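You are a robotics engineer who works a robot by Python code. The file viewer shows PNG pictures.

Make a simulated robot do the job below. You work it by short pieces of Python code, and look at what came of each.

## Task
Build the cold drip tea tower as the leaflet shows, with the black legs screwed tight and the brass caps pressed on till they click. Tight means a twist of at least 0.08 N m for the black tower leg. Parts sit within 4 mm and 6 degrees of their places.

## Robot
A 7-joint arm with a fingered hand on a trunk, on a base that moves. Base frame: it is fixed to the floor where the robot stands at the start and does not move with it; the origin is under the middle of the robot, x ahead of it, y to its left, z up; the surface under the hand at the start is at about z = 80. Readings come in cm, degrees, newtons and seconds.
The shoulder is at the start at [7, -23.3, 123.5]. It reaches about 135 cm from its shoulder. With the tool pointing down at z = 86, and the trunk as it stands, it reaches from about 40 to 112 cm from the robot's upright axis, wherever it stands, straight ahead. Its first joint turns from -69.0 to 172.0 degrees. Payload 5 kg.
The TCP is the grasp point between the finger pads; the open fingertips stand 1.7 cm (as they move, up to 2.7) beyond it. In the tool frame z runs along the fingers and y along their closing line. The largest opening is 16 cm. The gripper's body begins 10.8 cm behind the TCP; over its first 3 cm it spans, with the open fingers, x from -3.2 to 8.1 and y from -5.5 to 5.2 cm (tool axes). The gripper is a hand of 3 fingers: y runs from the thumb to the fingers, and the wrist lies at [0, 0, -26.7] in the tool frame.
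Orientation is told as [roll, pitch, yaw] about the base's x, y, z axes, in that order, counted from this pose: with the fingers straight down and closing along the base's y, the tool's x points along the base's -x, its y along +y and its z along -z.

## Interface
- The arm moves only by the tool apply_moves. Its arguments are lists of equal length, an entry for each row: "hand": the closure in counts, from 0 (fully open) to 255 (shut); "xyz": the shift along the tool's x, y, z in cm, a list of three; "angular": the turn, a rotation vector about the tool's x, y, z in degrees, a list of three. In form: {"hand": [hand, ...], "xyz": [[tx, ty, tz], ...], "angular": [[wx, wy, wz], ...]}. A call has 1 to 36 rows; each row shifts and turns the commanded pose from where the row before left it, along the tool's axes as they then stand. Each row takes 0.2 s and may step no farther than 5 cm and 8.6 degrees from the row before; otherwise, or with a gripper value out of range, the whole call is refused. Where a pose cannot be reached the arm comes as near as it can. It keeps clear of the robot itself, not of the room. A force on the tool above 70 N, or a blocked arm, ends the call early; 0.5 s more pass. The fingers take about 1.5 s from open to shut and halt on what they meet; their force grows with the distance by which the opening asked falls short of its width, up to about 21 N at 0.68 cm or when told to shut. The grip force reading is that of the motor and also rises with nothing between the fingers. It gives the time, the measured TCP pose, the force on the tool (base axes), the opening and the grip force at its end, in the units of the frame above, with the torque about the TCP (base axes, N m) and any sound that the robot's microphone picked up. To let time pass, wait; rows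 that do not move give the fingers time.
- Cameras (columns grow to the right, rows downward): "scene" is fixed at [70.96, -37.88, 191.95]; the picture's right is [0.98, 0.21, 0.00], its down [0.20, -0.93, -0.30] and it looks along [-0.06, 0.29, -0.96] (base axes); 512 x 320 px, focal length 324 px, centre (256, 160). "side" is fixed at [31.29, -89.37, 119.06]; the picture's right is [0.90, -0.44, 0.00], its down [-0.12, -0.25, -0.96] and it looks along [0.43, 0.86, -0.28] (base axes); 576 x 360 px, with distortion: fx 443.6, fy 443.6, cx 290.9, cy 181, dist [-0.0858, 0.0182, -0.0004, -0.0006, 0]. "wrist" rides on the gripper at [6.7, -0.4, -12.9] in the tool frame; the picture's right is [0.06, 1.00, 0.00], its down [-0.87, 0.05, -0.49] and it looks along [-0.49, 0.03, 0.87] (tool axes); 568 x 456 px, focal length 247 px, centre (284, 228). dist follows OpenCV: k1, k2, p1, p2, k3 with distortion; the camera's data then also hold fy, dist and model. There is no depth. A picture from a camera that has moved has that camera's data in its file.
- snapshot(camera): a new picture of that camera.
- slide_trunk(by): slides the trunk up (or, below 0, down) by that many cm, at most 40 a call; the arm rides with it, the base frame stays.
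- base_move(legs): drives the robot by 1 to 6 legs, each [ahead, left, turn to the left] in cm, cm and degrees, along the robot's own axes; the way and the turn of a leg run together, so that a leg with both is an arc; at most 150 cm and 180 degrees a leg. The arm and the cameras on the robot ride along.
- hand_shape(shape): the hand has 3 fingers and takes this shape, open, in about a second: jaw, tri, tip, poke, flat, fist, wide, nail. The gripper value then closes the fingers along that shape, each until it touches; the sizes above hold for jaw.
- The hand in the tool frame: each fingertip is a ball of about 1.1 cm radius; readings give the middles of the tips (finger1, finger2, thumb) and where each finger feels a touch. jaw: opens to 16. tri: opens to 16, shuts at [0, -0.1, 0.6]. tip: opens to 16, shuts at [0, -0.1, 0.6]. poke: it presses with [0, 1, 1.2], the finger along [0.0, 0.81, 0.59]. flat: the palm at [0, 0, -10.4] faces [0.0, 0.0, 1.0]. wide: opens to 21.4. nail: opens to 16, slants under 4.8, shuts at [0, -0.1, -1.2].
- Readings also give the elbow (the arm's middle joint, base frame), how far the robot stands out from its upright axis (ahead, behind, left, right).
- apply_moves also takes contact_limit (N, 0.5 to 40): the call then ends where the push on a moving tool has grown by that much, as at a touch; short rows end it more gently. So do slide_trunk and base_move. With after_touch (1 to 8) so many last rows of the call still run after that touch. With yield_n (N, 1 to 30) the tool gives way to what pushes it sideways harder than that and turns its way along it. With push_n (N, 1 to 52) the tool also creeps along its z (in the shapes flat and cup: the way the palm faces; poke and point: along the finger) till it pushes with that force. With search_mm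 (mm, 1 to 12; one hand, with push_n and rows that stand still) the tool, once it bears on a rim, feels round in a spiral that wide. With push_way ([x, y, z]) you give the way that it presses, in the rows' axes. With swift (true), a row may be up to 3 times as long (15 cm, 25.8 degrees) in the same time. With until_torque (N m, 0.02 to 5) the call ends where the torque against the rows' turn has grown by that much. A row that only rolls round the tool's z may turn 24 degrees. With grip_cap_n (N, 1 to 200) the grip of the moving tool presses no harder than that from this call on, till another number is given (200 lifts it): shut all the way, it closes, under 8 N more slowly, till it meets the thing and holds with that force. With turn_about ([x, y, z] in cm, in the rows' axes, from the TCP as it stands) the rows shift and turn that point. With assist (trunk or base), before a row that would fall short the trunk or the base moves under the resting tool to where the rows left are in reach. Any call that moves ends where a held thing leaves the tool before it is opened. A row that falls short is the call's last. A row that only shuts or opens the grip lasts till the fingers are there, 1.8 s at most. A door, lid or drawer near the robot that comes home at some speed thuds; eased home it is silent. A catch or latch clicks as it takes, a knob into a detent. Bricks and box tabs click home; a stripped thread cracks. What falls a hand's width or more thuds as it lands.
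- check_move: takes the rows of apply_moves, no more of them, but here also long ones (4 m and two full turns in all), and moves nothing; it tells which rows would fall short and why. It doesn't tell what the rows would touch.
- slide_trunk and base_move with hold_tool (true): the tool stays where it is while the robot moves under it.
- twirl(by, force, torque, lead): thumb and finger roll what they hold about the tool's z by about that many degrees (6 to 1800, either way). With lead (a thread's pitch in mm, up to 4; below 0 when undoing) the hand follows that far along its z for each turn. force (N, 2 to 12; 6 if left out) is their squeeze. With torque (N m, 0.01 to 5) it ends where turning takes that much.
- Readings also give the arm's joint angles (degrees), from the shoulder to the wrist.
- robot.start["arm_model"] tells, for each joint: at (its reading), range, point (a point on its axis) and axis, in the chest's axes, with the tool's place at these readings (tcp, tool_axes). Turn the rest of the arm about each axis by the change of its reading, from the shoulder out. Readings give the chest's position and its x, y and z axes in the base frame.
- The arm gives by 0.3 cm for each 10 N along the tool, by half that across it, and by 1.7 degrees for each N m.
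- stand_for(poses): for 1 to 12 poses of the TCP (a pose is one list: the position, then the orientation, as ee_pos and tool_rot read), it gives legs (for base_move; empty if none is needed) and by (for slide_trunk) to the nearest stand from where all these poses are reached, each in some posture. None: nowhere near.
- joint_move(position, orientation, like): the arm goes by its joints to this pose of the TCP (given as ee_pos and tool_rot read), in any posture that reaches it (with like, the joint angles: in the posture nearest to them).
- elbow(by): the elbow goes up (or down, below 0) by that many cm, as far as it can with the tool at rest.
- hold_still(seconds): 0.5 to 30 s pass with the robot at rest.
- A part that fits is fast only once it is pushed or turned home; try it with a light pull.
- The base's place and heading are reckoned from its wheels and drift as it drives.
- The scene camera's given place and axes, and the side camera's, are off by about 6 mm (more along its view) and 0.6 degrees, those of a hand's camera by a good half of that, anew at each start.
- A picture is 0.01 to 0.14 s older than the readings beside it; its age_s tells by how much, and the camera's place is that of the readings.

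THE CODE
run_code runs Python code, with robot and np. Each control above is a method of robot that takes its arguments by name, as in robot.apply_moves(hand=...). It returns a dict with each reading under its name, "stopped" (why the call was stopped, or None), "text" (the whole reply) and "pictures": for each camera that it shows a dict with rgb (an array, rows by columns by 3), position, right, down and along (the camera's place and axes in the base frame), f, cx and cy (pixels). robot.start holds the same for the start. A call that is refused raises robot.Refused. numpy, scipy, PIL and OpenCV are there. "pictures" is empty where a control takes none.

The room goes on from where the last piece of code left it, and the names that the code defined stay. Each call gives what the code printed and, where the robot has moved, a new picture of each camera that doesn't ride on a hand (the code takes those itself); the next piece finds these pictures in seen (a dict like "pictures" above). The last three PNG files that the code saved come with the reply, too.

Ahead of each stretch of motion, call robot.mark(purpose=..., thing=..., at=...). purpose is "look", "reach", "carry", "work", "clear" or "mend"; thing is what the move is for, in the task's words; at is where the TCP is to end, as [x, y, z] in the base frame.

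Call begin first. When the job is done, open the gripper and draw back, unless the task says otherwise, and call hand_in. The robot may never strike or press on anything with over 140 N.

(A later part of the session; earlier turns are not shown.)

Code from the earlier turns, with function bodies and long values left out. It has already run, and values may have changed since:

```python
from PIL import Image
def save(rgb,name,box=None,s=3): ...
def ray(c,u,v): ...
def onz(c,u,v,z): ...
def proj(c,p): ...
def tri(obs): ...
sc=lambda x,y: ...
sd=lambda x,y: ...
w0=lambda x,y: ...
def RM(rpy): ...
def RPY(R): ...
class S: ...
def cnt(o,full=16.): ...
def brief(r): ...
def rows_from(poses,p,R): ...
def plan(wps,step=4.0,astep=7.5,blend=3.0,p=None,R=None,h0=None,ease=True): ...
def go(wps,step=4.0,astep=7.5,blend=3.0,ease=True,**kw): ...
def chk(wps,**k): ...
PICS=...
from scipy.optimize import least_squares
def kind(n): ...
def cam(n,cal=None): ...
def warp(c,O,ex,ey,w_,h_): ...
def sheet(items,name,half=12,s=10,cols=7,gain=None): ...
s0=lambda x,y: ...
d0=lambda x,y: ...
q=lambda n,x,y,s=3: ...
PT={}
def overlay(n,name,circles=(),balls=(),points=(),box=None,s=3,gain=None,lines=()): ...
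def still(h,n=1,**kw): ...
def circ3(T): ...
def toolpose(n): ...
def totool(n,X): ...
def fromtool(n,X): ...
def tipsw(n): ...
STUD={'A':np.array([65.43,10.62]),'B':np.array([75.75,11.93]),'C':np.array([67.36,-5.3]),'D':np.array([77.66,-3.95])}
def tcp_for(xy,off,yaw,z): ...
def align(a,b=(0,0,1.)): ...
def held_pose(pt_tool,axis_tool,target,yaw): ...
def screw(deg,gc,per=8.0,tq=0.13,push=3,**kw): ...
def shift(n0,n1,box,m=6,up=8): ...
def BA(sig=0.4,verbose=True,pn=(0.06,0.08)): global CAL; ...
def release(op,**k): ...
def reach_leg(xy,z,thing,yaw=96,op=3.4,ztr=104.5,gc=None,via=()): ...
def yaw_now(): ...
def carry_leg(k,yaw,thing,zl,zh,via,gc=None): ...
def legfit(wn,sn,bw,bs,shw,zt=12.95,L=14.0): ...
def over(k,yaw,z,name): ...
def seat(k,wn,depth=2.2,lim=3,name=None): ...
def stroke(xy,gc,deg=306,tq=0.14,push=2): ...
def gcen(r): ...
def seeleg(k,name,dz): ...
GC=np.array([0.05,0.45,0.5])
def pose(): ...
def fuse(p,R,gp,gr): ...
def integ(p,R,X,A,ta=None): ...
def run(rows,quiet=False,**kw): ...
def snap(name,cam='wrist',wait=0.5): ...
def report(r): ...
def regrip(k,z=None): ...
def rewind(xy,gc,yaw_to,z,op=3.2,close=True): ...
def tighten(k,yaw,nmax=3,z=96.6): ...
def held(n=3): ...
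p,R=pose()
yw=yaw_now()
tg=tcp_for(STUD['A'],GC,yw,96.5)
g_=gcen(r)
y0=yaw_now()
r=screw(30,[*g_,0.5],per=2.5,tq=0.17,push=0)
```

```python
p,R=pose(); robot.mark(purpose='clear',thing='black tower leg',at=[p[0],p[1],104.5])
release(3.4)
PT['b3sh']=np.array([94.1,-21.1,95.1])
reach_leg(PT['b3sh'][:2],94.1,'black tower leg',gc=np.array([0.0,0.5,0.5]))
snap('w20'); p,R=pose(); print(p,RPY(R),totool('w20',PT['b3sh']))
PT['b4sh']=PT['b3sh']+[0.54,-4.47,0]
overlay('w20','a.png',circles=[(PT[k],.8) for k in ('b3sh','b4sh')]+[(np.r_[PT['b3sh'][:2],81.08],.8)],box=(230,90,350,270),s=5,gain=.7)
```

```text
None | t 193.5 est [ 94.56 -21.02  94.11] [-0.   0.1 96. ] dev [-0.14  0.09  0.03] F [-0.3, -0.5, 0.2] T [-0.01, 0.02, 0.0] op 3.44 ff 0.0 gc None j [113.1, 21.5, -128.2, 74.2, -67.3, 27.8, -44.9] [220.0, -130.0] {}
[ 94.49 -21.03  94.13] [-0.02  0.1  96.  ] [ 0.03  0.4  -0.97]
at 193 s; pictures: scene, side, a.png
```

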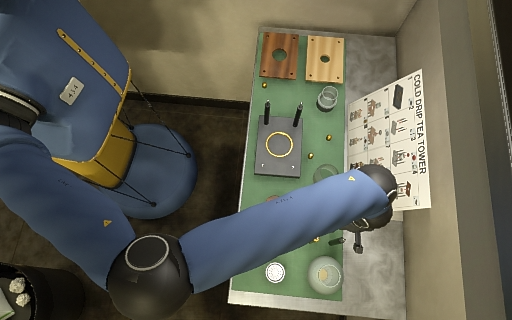

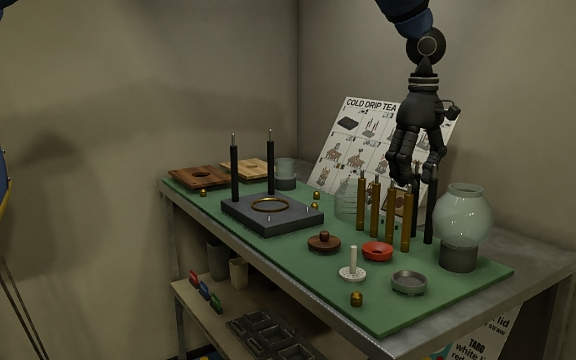

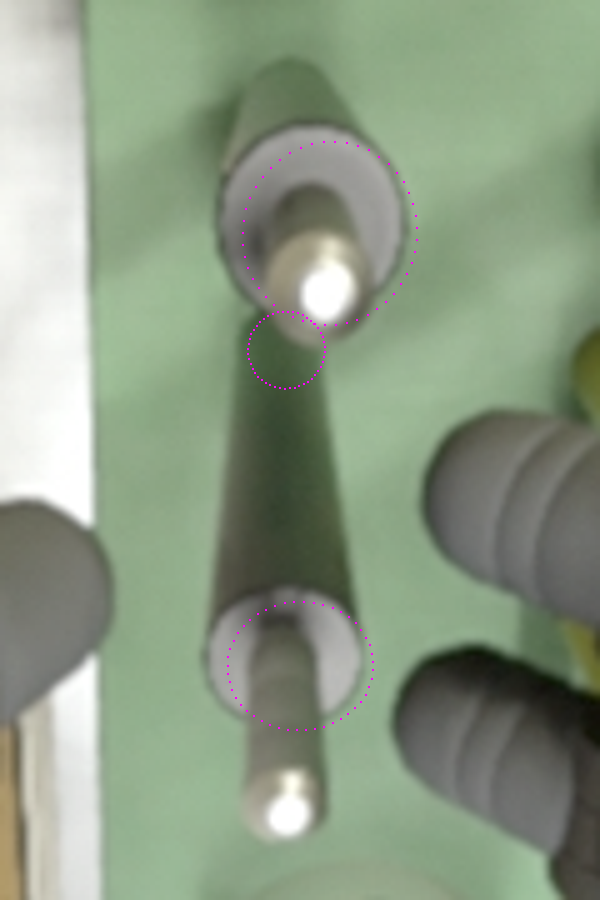

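```python
def grab_at(inT,want,op=2.4,h=255,**kw):
    d=np.array(inT[:2])-np.array(want[:2])
    return run(dict(hand=[cnt(op),h],xyz=[[round(float(d[0]),3),round(float(d[1]),3),0],[0,0,0]],angular=[[0,0,0]]*2),**kw)
def pxtool(n,u,v,z): return totool(n,onz(cam(n),u,v,z))
inT=pxtool('w20',287,221.4,95.1); print(inT); PT['b4sh']=onz(cam('w20'),230+313/5,90+221/5,95.1); print(PT['b4sh'])
r=grab_at(inT,(0.0,0.48)); print(r['fingertips'])
STUD['C']=np.array([67.36,-5.2]); STUD['D']=np.array([77.68,-3.66])
def showhover(k,wn,sn,bot=12.95,L=14,r=.8,zs=(83.75,85.0),rs=.3):
    snap(wn); snap(sn,'side',0); gc=gcen(S.last); gc=GC[:2] if gc is None else gc
    C=[(np.r_[STUD[k],z],rs) for z in zs]+[(fromtool(wn,[*gc,bot]),r),(fromtool(wn,[*gc,bot-L]),r)]
    a=overlay(wn,None,circles=C,box=(250,130,330,255),s=8,gain=.8)
    u,v=proj(cam(sn),np.r_[STUD[k],zs[1]]).round().astype(int)
    b=overlay(sn,None,circles=C,box=(u-20,v-90,u+20,v+10),s=10,gain=.55); print('wrist box 250,130 x8; side box',u-20,v-90,'x10 at col 640')
    Image.fromarray(np.hstack([np.array(a),np.array(b)])).save('a.png')
carry_leg('C',235,'black tower leg',106,102,[(93,-11),(84,-4.5)])
showhover('C','w21','side21')
```

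```text
[ 0.15  0.22 -0.97]
[ 94.82 -25.68  95.1 ]
None | t 195.4 est [ 94.75 -21.11  94.19] [-0.   0.1 96. ] dev [-0.06  0.16  0.18] F [-0.7, 0.0, 1.1] T [0.04, 0.0, 0.03] op 0.59 ff 20.7 gc [0.   0.24] j [113.0, 21.3, -128.4, 73.5, -67.3, 28.1, -45.4] [220.0, -130.0] {}
[[1.52, 1.0, 0.63], [-1.51, 0.98, 0.61], [-0.06, -1.49, 0.39]]
None | t 199.8 est [ 66.96  -5.05 102.05] [  -0.1    0.  -125.1] dev [ 0.01 -0.22  0.17] F [-0.7, 0.2, -0.9] T [-0.01, -0.01, 0.01] op 0.6 ff 20.5 gc [0.06 0.22] j [132.9, 19.2, -129.1, 115.9, -52.8, 26.9, -143.2] [320.0, -30.0] {}
wrist box 250,130 x8; side box 249 125 x10 at col 640
at 200 s; pictures: scene, side, a.png
```

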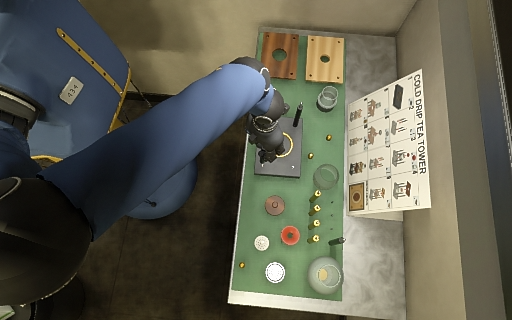

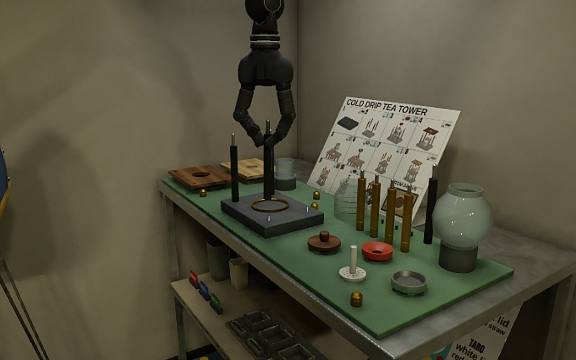

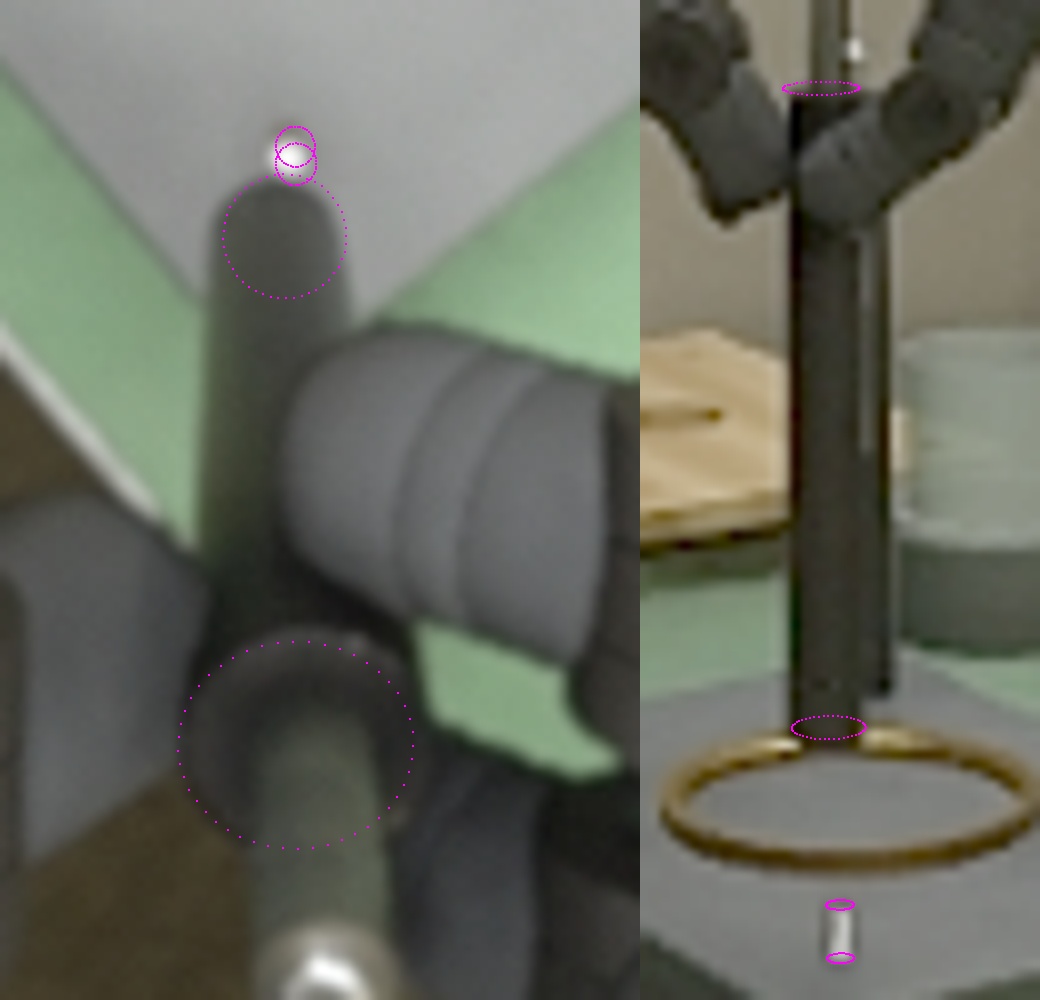

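```python
legfit('w21','side21',(284.5,160.0),(267.5,198.6),(288.75,221.9),zt=13.08)
s_=onz(cam('w21'),286.6,149.6,84.95); print(s_); STUD['C']=s_[:2]-np.array([0.02,0.03])
def put_on(k,yaw,z0,z1,name,lim=3):
    p1,R1=held_pose(S.bot,S.ax,[*STUD[k],z0],yaw)
    go([(p1+[0,0,.6],R1),(p1,R1)],step=1.2,astep=2.5,blend=.3,quiet=True); print('dev',S.dev)
    p1,R1=held_pose(S.bot,S.ax,[*STUD[k],z0],yaw)
    r=go([(p1-[0,0,.25],R1),(p1-[0,0,z0-z1],R1)],step=0.3,blend=0.1,ease=False,contact_limit=lim)
    snap(name); print('foot',fromtool(name,S.bot),'target',STUD[k])
    overlay(name,'a.png',circles=[(fromtool(name,S.bot),.8),(fromtool(name,S.bot-S.ax),.8)],box=(255,135,325,255),s=6,gain=.8)
    return r
r=put_on('C',235,85.6,83.5,'w22')
```

```text
tri bottom [-0.02  0.13 13.12] [0.02, 0.02]
bot [-0.01  0.11 13.1 ] sh [ 0.09  0.32 -0.9 ] tilt 0.9564704342330462
[67.37 -5.09 84.95]
dev [0.02 0.13 0.08]
stopped in row 7: the force on the tool changed by as much as was asked; the commanded pose now lies on the row's line, as far along as the tool got | t 202.9 est [67.03 -4.98 97.1 ] [   0.8    0.4 -125.1] dev [-0.08  0.12  0.5 ] F [1.0, 0.6, -1.9] T [0.01, -0.03, 0.03] op 0.6 ff 21.2 gc [0.02 0.27] j [129.1, 18.5, -129.9, 116.7, -51.8, 21.3, -142.2] [320.0, -30.0] {}
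foot [67.31 -5.07 84.03] target [67.35 -5.12]
at 203 s; pictures: scene, side, a.png
```

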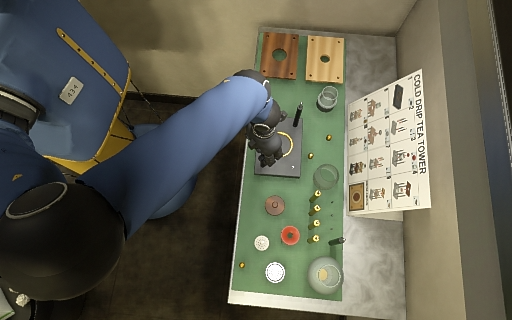

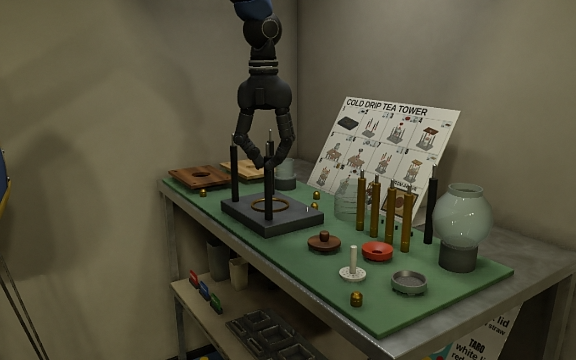

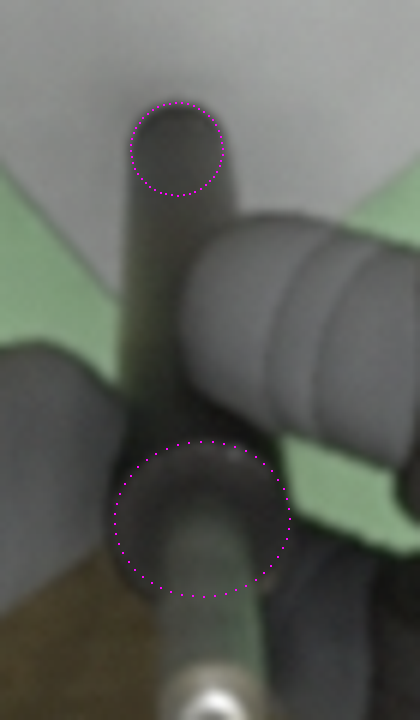

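```python
GC=np.array([0.03,0.35,0.5]); STUD['C']=np.array([67.33,-5.1])
def tighten(k,yaw,nmax=3,z=96.6,tq=0.19):
    for i in range(nmax):
        r=rewind(STUD[k],GC,yaw,z)
        if r['stopped'] or gcen(r) is None: print('check'); return r
        g_=gcen(r); r=stroke(STUD[k],[*(0.6*g_+0.4*GC[:2]),0.5],306,tq=tq)
        if r['stopped'] or np.hypot(*r['force'][:2])>6: return r
    return r
robot.mark(purpose='work',thing='black tower leg',at=[67.3,-5.1,96.6])
r=stroke(STUD['C'],[0.04,0.27,0.5],306)
if not r['stopped'] and np.hypot(*r['force'][:2])<6:
    r=tighten('C',235)
    if r['stopped']: print(held(3))
```

```text
None | t 210.5 est [67.08 -5.22 97.19] [  0.8   0.4 -71.2] dev [-0.    0.04  0.07] F [-3.7, -1.2, 0.0] T [-0.01, 0.0, 0.02] op 0.6 ff 21.1 gc [-0.02  0.3 ] j [106.6, 28.3, -99.2, 114.4, -82.3, 12.0, 157.0] [10.0, -330.0] {}
None | t 216.7 est [67.07 -4.89 96.59] [   0.    0. -125.] dev [ 0.14  0.11 -0.05] F [-0.6, 0.2, 0.1] T [0.04, 0.0, 0.02] op 0.48 ff 14.3 gc [0.02 0.23] j [127.0, 19.5, -128.2, 116.0, -53.9, 21.0, -143.5] [320.0, -30.0] {}
None | t 224.3 est [67.06 -5.24 96.32] [  0.1   0.1 -70.9] dev [-0.05 -0.08 -0.27] F [-2.2, 0.4, -0.6] T [0.0, -0.03, 0.03] op 0.49 ff 21.0 gc [0.   0.26] j [105.2, 28.1, -98.5, 114.0, -83.3, 11.4, 156.4] [10.0, -330.0] {}
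None | t 230.5 est [67.02 -4.95 96.55] [   0.   -0. -125.] dev [-0.01 -0.08 -0.18] F [-0.5, -0.7, -0.4] T [-0.02, 0.03, -0.04] op 0.49 ff 14.5 gc [0.2  0.36] j [127.6, 19.0, -129.1, 116.3, -52.9, 21.0, -143.2] [320.0, -30.0] {}
None | t 238.3 est [67.02 -5.32 96.25] [  0.   -0.1 -71. ] dev [-0.03  0.06 -0.3 ] F [-2.6, -0.4, 2.0] T [-0.04, 0.0, 0.02] op 0.5 ff 20.3 gc [0.1  0.39] j [105.5, 28.0, -99.0, 114.0, -83.1, 11.5, 156.8] [10.0, -330.0] {}
None | t 244.7 est [67.04 -4.93 96.58] [   0.   -0. -125.] dev [ 0.03 -0.03 -0.07] F [0.6, -0.8, 0.1] T [0.01, 0.0, 0.02] op 0.59 ff 14.8 gc [-0.02  0.31] j [128.2, 18.6, -129.8, 116.1, -52.1, 21.6, -143.1] [320.0, -30.0] {}
stopped in row 29: the torque grew by the amount asked; the commanded pose is now the measured one | t 253.3 est [67.13 -5.69 95.98] [ 0.1 -0.4 -7.3] dev [ 0.11 -0.49 -0.6 ] F [-0.6, -4.1, 1.3] T [0.06, -0.14, 0.11] op 0.46 ff 21.1 gc [-0.13  0.64] j [109.7, 27.6, -104.7, 114.7, -78.0, 12.8, 93.6] [80.0, -270.0] {}
(np.float64(0.103), [0.13, 0.08, 0.1])
at 254 s; pictures: scene, side
```

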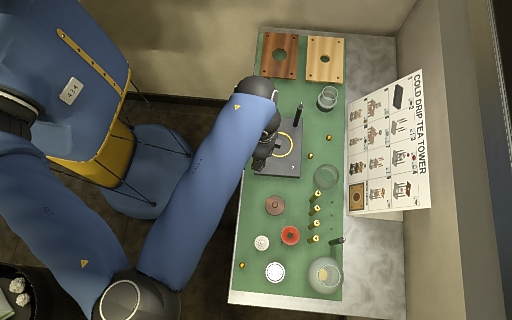

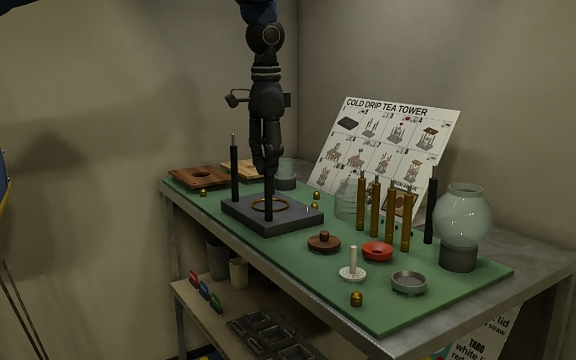

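```python
y0=yaw_now(); r=screw(8,[-0.1,0.6,0.5],per=2,tq=0.08,push=0); print(y0-yaw_now()); h_=held(2); print(h_)
snap('w23'); snap('scene23','scene',0)
for lab,box in [('cornerD',(288,162,305,183))]: print(lab,shift('scene0','scene23',box))
if h_[0]>0.105:
    p,R=pose(); robot.mark(purpose='clear',thing='black tower leg',at=[p[0],p[1],104.5])
    release(3.4)
    PT['b4sh']=np.array([94.78,-25.65,95.1])
    reach_leg(PT['b4sh'][:2],94.1,'black tower leg',gc=np.array([0.0,0.3,0.5]))
    snap('w24'); p,R=pose(); print(p,RPY(R),totool('w24',PT['b4sh']))
    overlay('w24','a.png',circles=[(PT[k],.8) for k in ('b4sh',)]+[(np.r_[PT['b4sh'][:2],81.08],.8)],box=(230,130,350,270),s=5,gain=.7)
```

```text
stopped in row 4: the torque grew by the amount asked; the commanded pose is now the measured one | t 255.3 est [67.1  -5.73 95.97] [  0.1  -0.6 -10.2] dev [ 0.05 -0.07 -0.01] F [-0.1, -1.1, 1.1] T [0.04, -0.17, 0.13] op 0.49 ff 20.4 gc [-0.1  0.6] j [111.8, 27.1, -107.9, 115.1, -74.9, 13.4, 97.1] [70.0, -270.0] {}
2.9000000000002517
(np.float64(0.095), [0.09, 0.1])
cornerD (array([-0.12, -0.38]), 0.98)
at 256 s; pictures: scene, side
```

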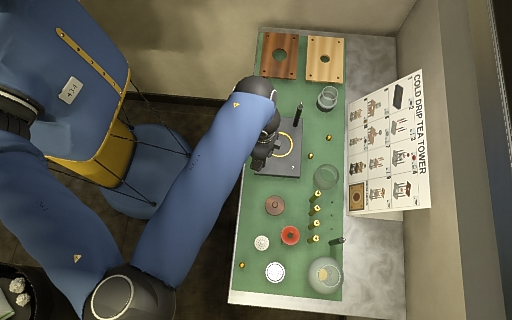

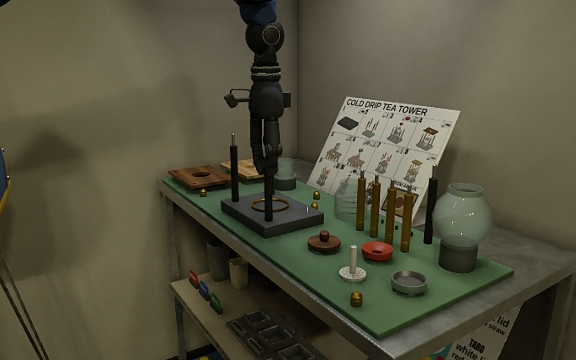

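```python
y0=yaw_now(); r=screw(12,[-0.1,0.6,0.5],per=2,tq=0.11,push=0); print(y0-yaw_now()); h_=held(3); print(h_)
```

```text
None | t 257.4 est [66.96 -5.63 96.06] [  0.2  -0.6 -22.1] dev [-0.09 -0.    0.2 ] F [-3.5, -2.4, 1.0] T [0.02, -0.18, 0.17] op 0.48 ff 20.8 gc [-0.08  0.68] j [116.4, 25.5, -114.0, 115.6, -69.3, 15.6, 110.0] [60.0, -290.0] {}
11.946578997687368
(np.float64(0.15), [0.13, 0.19, 0.13])
at 258 s; pictures: scene, side
```

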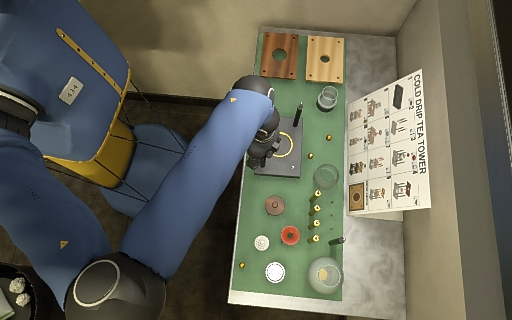

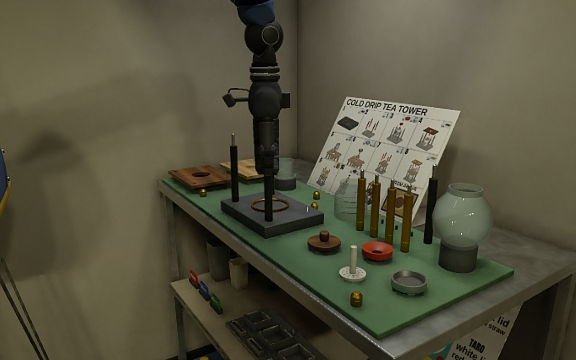

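```python
p,R=pose(); robot.mark(purpose='clear',thing='black tower leg',at=[p[0],p[1],104.5])
release(3.4)
PT['b4sh']=np.array([94.78,-25.65,95.1])
reach_leg(PT['b4sh'][:2],94.1,'black tower leg',gc=np.array([0.0,0.3,0.5]))
snap('w24'); p,R=pose(); print(p,RPY(R),totool('w24',PT['b4sh']))
overlay('w24','a.png',circles=[(PT[k],.8) for k in ('b4sh',)]+[(np.r_[PT['b4sh'][:2],81.08],.8)],box=(230,130,350,270),s=5,gain=.7)
```

```text
None | t 264.8 est [ 95.08 -25.65  94.09] [ 0.1 -0.  95.9] dev [-0.01 -0.09 -0.02] F [-0.4, 0.1, -0.3] T [-0.02, -0.02, 0.0] op 3.4 ff 0.0 gc None j [112.8, 23.9, -129.2, 72.3, -67.9, 28.4, -49.0] [230.0, -130.0] {}
[ 95.05 -25.66  94.06] [ 0.18 -0.04 95.9 ] [-0.04  0.27 -1.04]
at 265 s; pictures: scene, side, a.png
```

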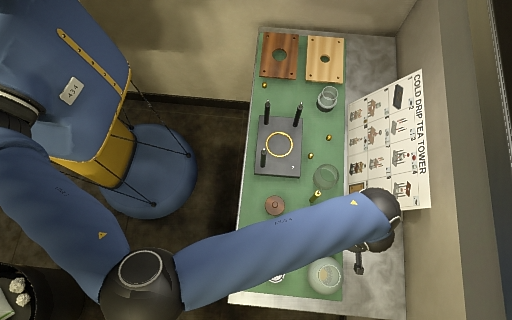

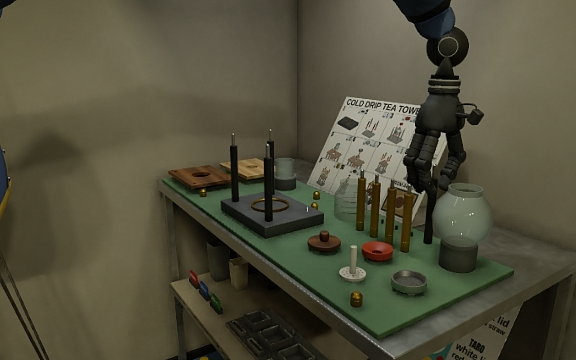

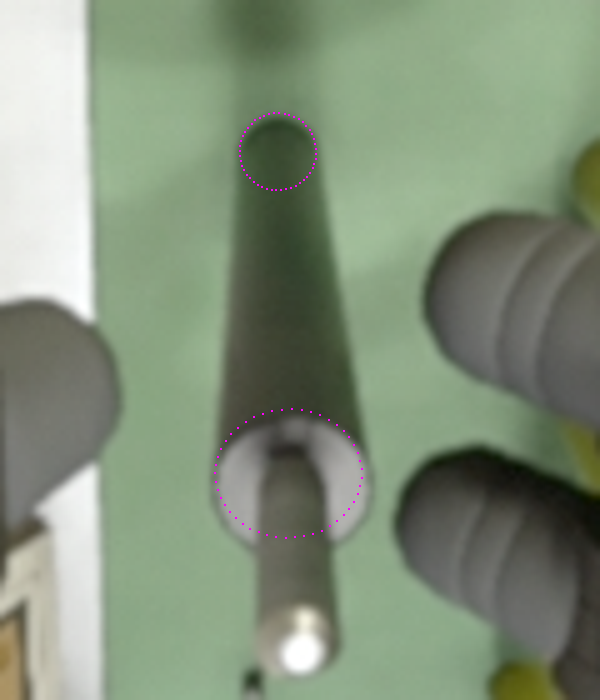

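```python
inT=pxtool('w24',288.4,226.4,95.1); print(inT)
r=grab_at(inT,(0.0,0.3)); print(r['fingertips'])
STUD['D']=np.array([77.7,-3.55])
carry_leg('D',235,'black tower leg',106,102,[(93.5,-12),(87,-4.5)])
showhover('D','w25','side25')
```

```text
[-0.12  0.31 -1.04]
None | t 266.4 est [ 95.04 -25.58  94.06] [ 0.2 -0.1 95.9] dev [ 0.06 -0.12 -0.01] F [0.0, 0.1, 0.1] T [0.01, 0.02, -0.02] op 0.72 ff 14.6 gc [-0.14  0.39] j [112.7, 23.8, -129.2, 72.3, -67.9, 28.4, -48.9] [220.0, -130.0] {}
[[1.46, 1.01, 0.62], [-1.49, 1.6, 0.65], [0.0, -1.47, 0.46]]
None | t 270.9 est [ 77.46  -3.38 101.96] [   0.    -0.  -125.1] dev [ 0.2  -0.02 -0.14] F [-0.2, 0.1, -0.7] T [-0.01, 0.0, 0.0] op 0.21 ff 21.1 gc [-0.14  0.68] j [127.8, 14.9, -129.6, 100.6, -55.8, 30.4, -152.5] [330.0, -20.0] {}
wrist box 250,130 x8; side box 287 116 x10 at col 640
at 271 s; pictures: scene, side, a.png
```

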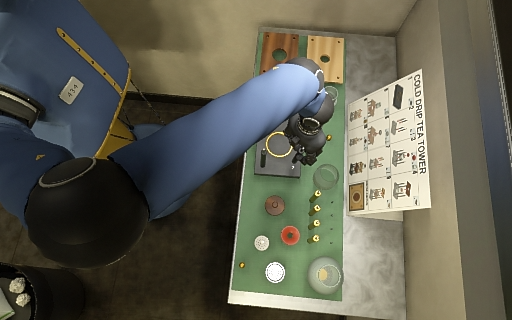

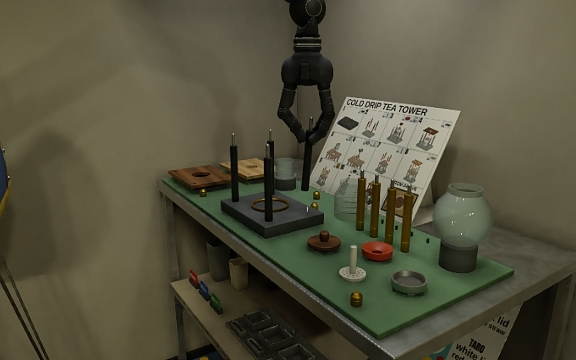

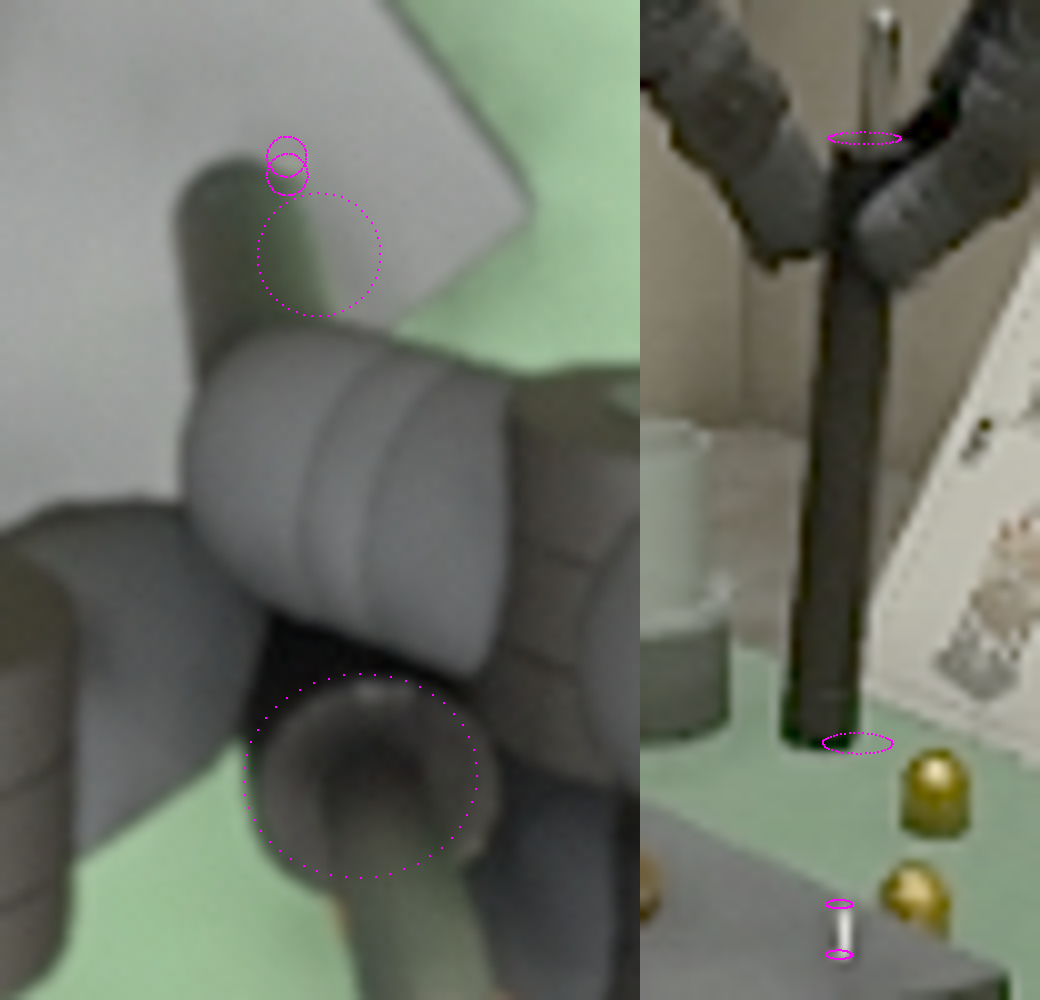

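```python
legfit('w25','side25',(279.75,157.25),(305.0,190.0),(297,228.5),zt=12.95)
a=PICS['w25']['rgb'][138:168,270:300].astype(float); a=np.clip((a-125)*4.5,0,255).astype(np.uint8)
Image.fromarray(a).resize((600,600),Image.BICUBIC).save('a.png')
for xy in [(77.74,-3.61),(77.7,-3.51)]: print([(proj(cam('w25'),[*xy,z])-[270,138])*20 for z in (83.75,84.95)],proj(cam('side25'),[*xy,84.4]))
```

```text
tri bottom [ 0.26 -0.32 13.04] [0.08, 0.08]
bot [ 0.26 -0.4  12.99] sh [-0.23  0.8  -1.  ] tilt 5.295405417111691
[array([327.47, 237.11]), array([329.27, 280.4 ])] [307.2 208.9]
[array([313.42, 226.31]), array([314.71, 269.26])] [306.84 208.8 ]
at 271 s; pictures: a.png
```

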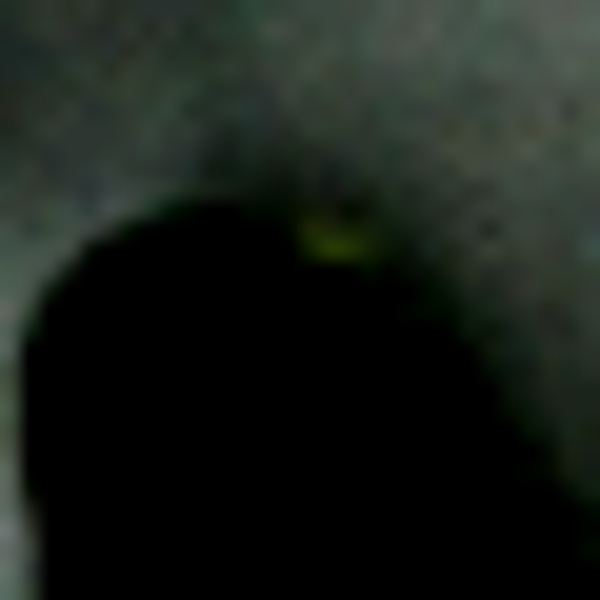

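```python
STUD['D']=np.array([77.79,-3.52])
r=put_on('D',235,85.6,83.5,'w26')
```

```text
dev [-0.06 -0.   -0.04]
stopped in row 7: the force on the tool changed by as much as was asked; the commanded pose now lies on the row's line, as far along as the tool got | t 273.9 est [77.32 -2.96 97.04] [   4.9   -2.1 -125.1] dev [ 0.01 -0.03  0.56] F [-2.7, -2.5, -1.7] T [-0.02, 0.02, -0.03] op 0.33 ff 21.0 gc [-0.23  0.68] j [125.8, 11.3, -131.6, 101.8, -55.7, 24.7, -150.0] [330.0, -30.0] {}
foot [77.78 -3.55 84.06] target [77.79 -3.52]
at 274 s; pictures: scene, side, a.png
```

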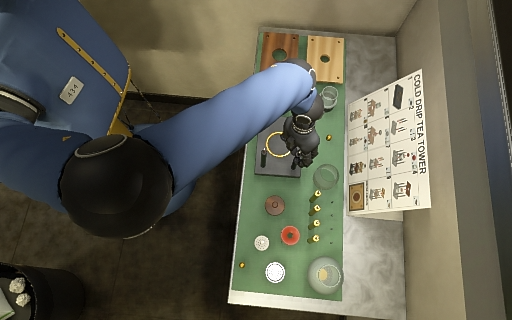

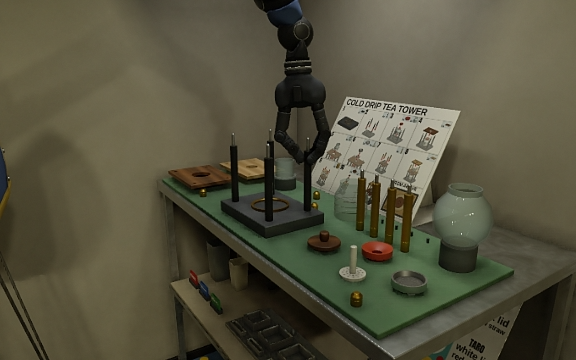

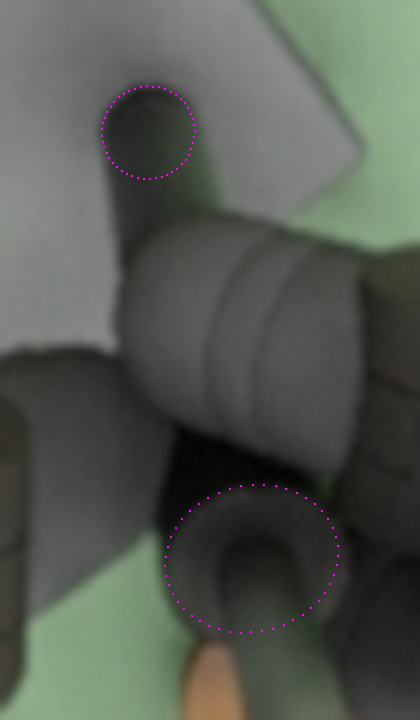

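```python
STUD['D']=np.array([77.73,-3.6])
robot.mark(purpose='work',thing='black tower leg',at=[77.7,-3.6,96.6])
r=stroke(STUD['D'],[-0.17,0.68,0.5],306)
if not r['stopped'] and np.hypot(*r['force'][:2])<6.5:
    r=tighten('D',240)
    if r['stopped']: print(held(2))
```

```text
None | t 281.6 est [76.96 -3.66 96.86] [  5.   -2.1 -71.1] dev [-0.08 -0.01 -0.19] F [1.5, -2.1, 1.3] T [0.03, -0.02, 0.02] op 0.31 ff 20.8 gc [-0.17  0.64] j [103.5, 24.5, -97.5, 102.1, -84.8, 5.8, 148.6] [20.0, -330.0] {}
None | t 287.7 est [77.4  -3.42 96.61] [  -0.    -0.  -119.9] dev [-0.05  0.11  0.02] F [-0.1, 1.0, 0.4] T [-0.05, 0.02, 0.02] op 0.61 ff 14.5 gc [0.02 0.39] j [127.0, 12.3, -135.5, 101.6, -48.1, 28.4, -154.9] [330.0, -20.0] {}
None | t 295.4 est [77.34 -3.78 96.39] [ -0.   0. -66.] dev [-0.18 -0.04 -0.22] F [-4.0, -0.1, 1.0] T [-0.03, -0.01, 0.05] op 0.51 ff 21.2 gc [-0.01  0.49] j [103.5, 23.3, -99.0, 97.3, -85.0, 11.7, 139.5] [30.0, -320.0] {}
None | t 302.5 est [77.41 -3.45 96.59] [   0.   -0. -120.] dev [-0.   -0.01 -0.05] F [-2.6, 1.0, 0.3] T [0.0, 0.02, 0.0] op 0.64 ff 21.1 gc [-0.06  0.37] j [127.5, 11.8, -136.5, 101.6, -47.0, 28.8, -154.2] [330.0, -20.0] {}
None | t 310.2 est [77.41 -3.71 96.38] [  0.1  -0.1 -66.1] dev [ 0.08  0.05 -0.2 ] F [-4.7, 0.9, 2.9] T [-0.03, 0.01, -0.01] op 0.64 ff 21.0 gc [-0.01  0.35] j [103.4, 23.4, -98.9, 97.4, -84.9, 11.3, 139.7] [30.0, -320.0] {}
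None | t 317.3 est [77.37 -3.45 96.54] [   0.    -0.1 -120. ] dev [-0.14  0.   -0.21] F [-3.5, 2.4, -0.1] T [0.04, 0.01, 0.03] op 0.42 ff 20.9 gc [-0.02  0.48] j [127.3, 11.8, -136.3, 101.6, -47.3, 28.7, -154.5] [340.0, -20.0] {}
stopped in row 30: the torque grew by the amount asked; the commanded pose is now the measured one | t 325.7 est [77.67 -4.47 96.04] [ 0.4 -0.2  3.5] dev [ 0.33 -0.7  -0.5 ] F [-1.5, -2.9, 0.1] T [0.09, -0.21, -0.04] op 0.33 ff 21.2 gc [-0.07  0.8 ] j [106.1, 23.6, -103.4, 97.9, -80.8, 13.3, 70.4] [100.0, -250.0] {}
(np.float64(-0.015), [-0.02, -0.01])
at 326 s; pictures: scene, side
```

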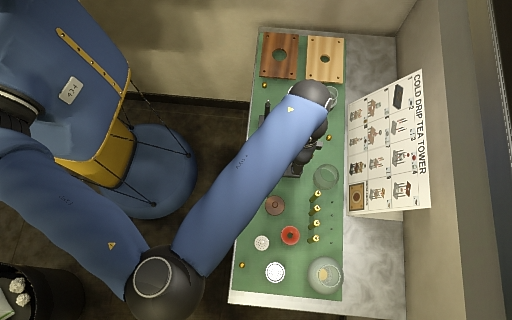

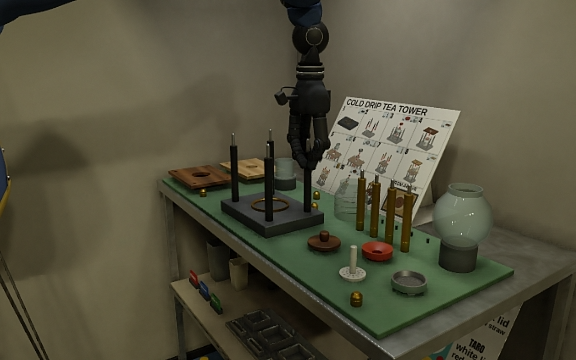

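```python
print(S.last['fingertips'],S.last['touch'])
y0=yaw_now(); r=screw(30,[-0.07,0.8,0.5],per=2.5,tq=0.19,push=0); print(y0-yaw_now()); h_=held(3); print(h_)
```

```text
[[1.53, 0.21, 0.12], [-1.5, 1.64, 0.62], [0.01, -0.96, 0.4]] [[0.86, 0.69, -0.22], [-0.87, 1.17, 0.6], [0.18, -0.13, 0.4]]
stopped in row 6: the torque grew by the amount asked; the commanded pose is now the measured one | t 328.5 est [77.49 -4.4  96.05] [ 0.6 -0.6 -9.4] dev [ 0.22 -0.05  0.01] F [-0.8, -2.9, 1.5] T [0.05, -0.17, 0.15] op 0.33 ff 21.0 gc [-0.1   0.78] j [111.6, 22.4, -111.6, 99.6, -73.2, 16.8, 85.5] [90.0, -270.0] {}
12.899999999999928
(np.float64(0.143), [0.15, 0.14, 0.14])
at 329 s; pictures: scene, side
```

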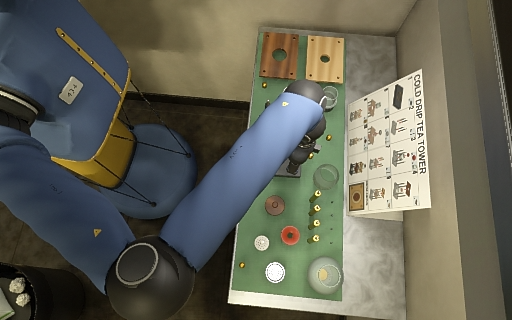

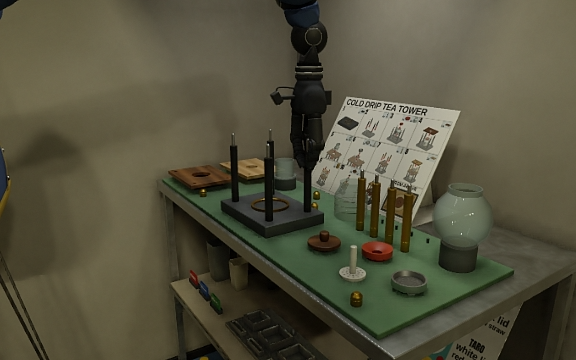

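```python
def enh(n,box,s,lo=None,hi=None,name=None,**kw):
    old=PICS[n]['rgb']; a=old[box[1]:box[3],box[0]:box[2]].astype(float)
    lo=np.percentile(a,1,axis=(0,1)) if lo is None else lo; hi=np.percentile(a,99,axis=(0,1)) if hi is None else hi
    PICS[n]['rgb']=np.clip((old.astype(float)-lo)/(np.array(hi)-lo)*255,0,255).astype(np.uint8)
    im=overlay(n,name,box=box,s=s,**kw); PICS[n]['rgb']=old; return im
def hcat(ims,name):
    H=max(i.height for i in ims); out=Image.new('RGB',(sum(i.width for i in ims),H)); x=0
    for i in ims: out.paste(i,(x,0)); x+=i.width
    out.save(name)
snap('side27','side',0)
cc=np.array([89.2,-5.2]); 
C=[(np.r_[cc,81.1],3.7),(np.r_[cc,89.3],3.0)]
hcat([enh('w2',(245,25,340,130),7),enh('side27',(325,170,375,230),12)],'a.png')
hcat([enh('w2',(245,25,340,130),5,circles=C),enh('w3',(250,175,335,270),6,circles=C),enh('scene0',(305,155,345,195),12,circles=C)],'b.png')
```

```text
at 329 s; pictures: a.png, b.png
```

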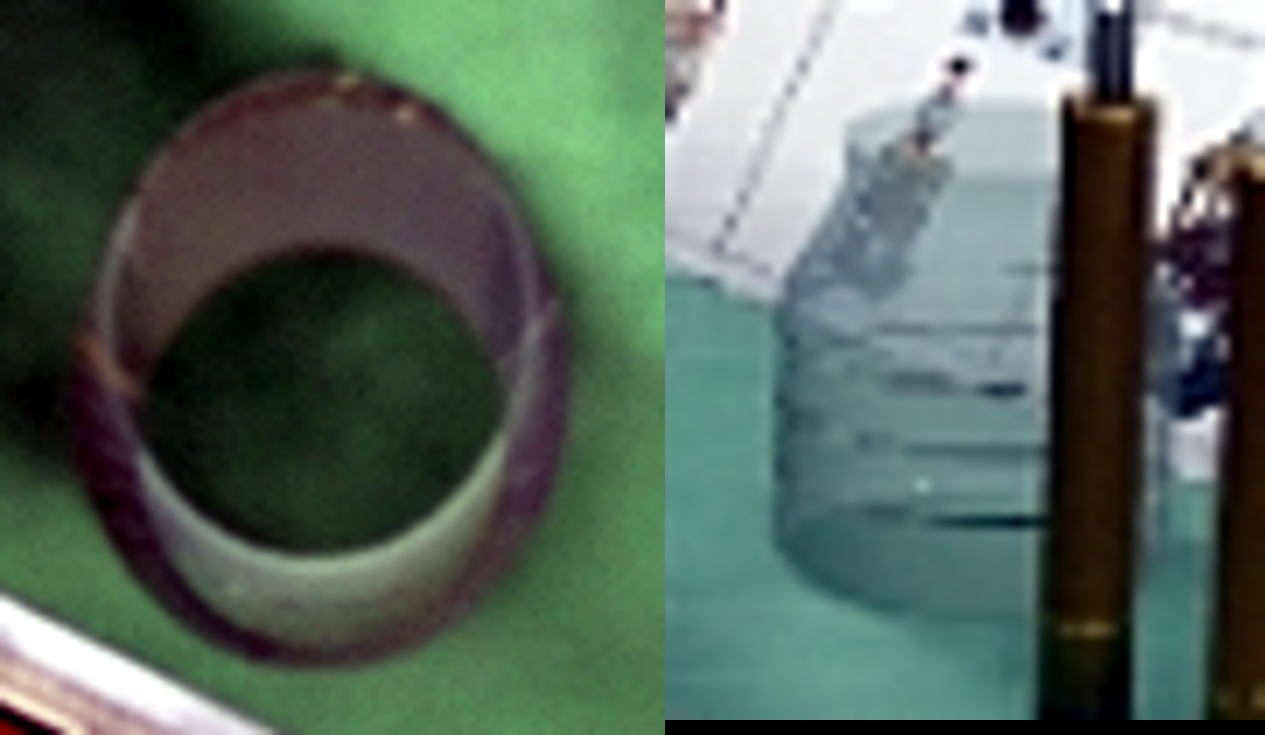

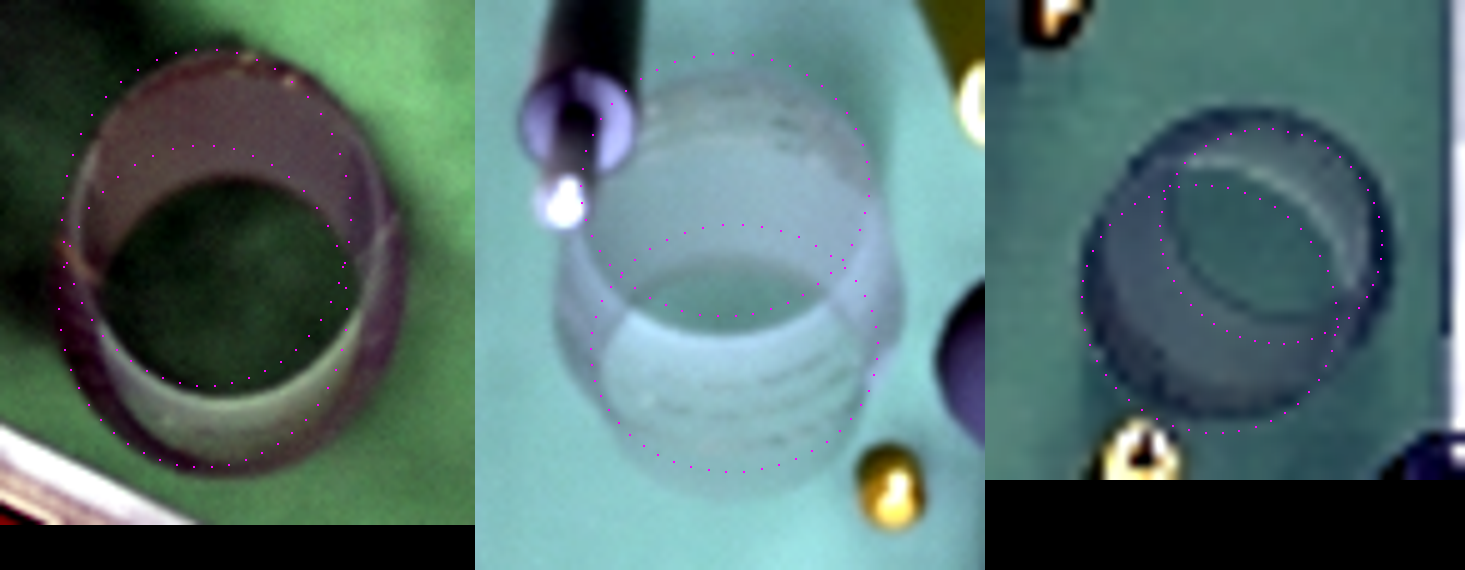

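```python
def fitcirc(obs,x0,fixz=None,fixr=None,show=True):
    def f(x):
        z=x[2] if fixz is None else fixz; r_=x[3] if fixr is None else fixr; out=[]
        t=np.linspace(0,2*np.pi,720); P_=np.c_[x[0]+r_*np.cos(t),x[1]+r_*np.sin(t),z+0*t]
        for n,pts in obs.items():
            U=proj(cam(n),P_); D=U[1:]-U[:-1]
            for p_ in pts:
                s=np.clip(((p_-U[:-1])*D).sum(1)/(D*D).sum(1),0,1); E=p_-(U[:-1]+s[:,None]*D); i=np.argmin((E*E).sum(1))
                out.append((D[i,0]*E[i,1]-D[i,1]*E[i,0])/np.linalg.norm(D[i]))
        return np.r_[out,1e-3*(x-np.array(x0))]
    s=least_squares(f,np.array(x0,float),loss='soft_l1',f_scale=.7); x=s.x.copy()
    if fixz is not None: x[2]=fixz
    if fixr is not None: x[3]=fixr
    if show: print(x,'res',s.fun[:-4].round(1))
    return x
def px(org,s,pts,dx=0): return [np.array([org[0]+(a-dx)/s,org[1]+b/s]) for a,b in pts]
cb=fitcirc({'w2':px((245,25),7,[(330,68),(310,572),(134,463),(502,458),(98,310),(542,300)]),'w3':px((250,175),6,[(730,342),(628,313),(834,293),(730,70)],475)},[89.2,-4.6,81.1,3.7])
ct=fitcirc({'w2':px((245,25),7,[(325,240),(315,668)]),'w3':px((250,175),6,[(730,252),(730,500),(597,380),(870,370)],475),'side27':px((325,170),12,[(845,138),(985,100),(985,180)],665)},[89.2,-4.6,89.3,3])
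C=[(cb[:3],cb[3]),(ct[:3],ct[3]),(np.r_[cb[:2],86.3],cb[3])]
hcat([enh('w2',(245,25,340,130),5,circles=C),enh('w3',(250,175,335,270),6,circles=C),enh('side27',(325,170,375,230),9,circles=C)],'b.png')
CEN=(STUD['A']+STUD['B']+STUD['C']+STUD['D'])/4; print(CEN)
snap('w27')
overlay('w27','a.png',circles=[(np.r_[CEN,84.2],4.2)]+[(np.r_[STUD[k],97.75],.8) for k in 'ABCD'],s=2.5)
```

```text
[89.2  -4.53 80.79  4.05] res [-0.  -0.2  0.4  0.2  0.5  0.7 -0.1 -0.5 -0.5 -1.5]
[89.18 -4.88 89.88  2.86] res [-0.2 -0.1  1.1  0.9 -0.4 -0.3  0.2  0.1 -0. ]
[71.46  3.54]
at 329 s; pictures: b.png, a.png
```

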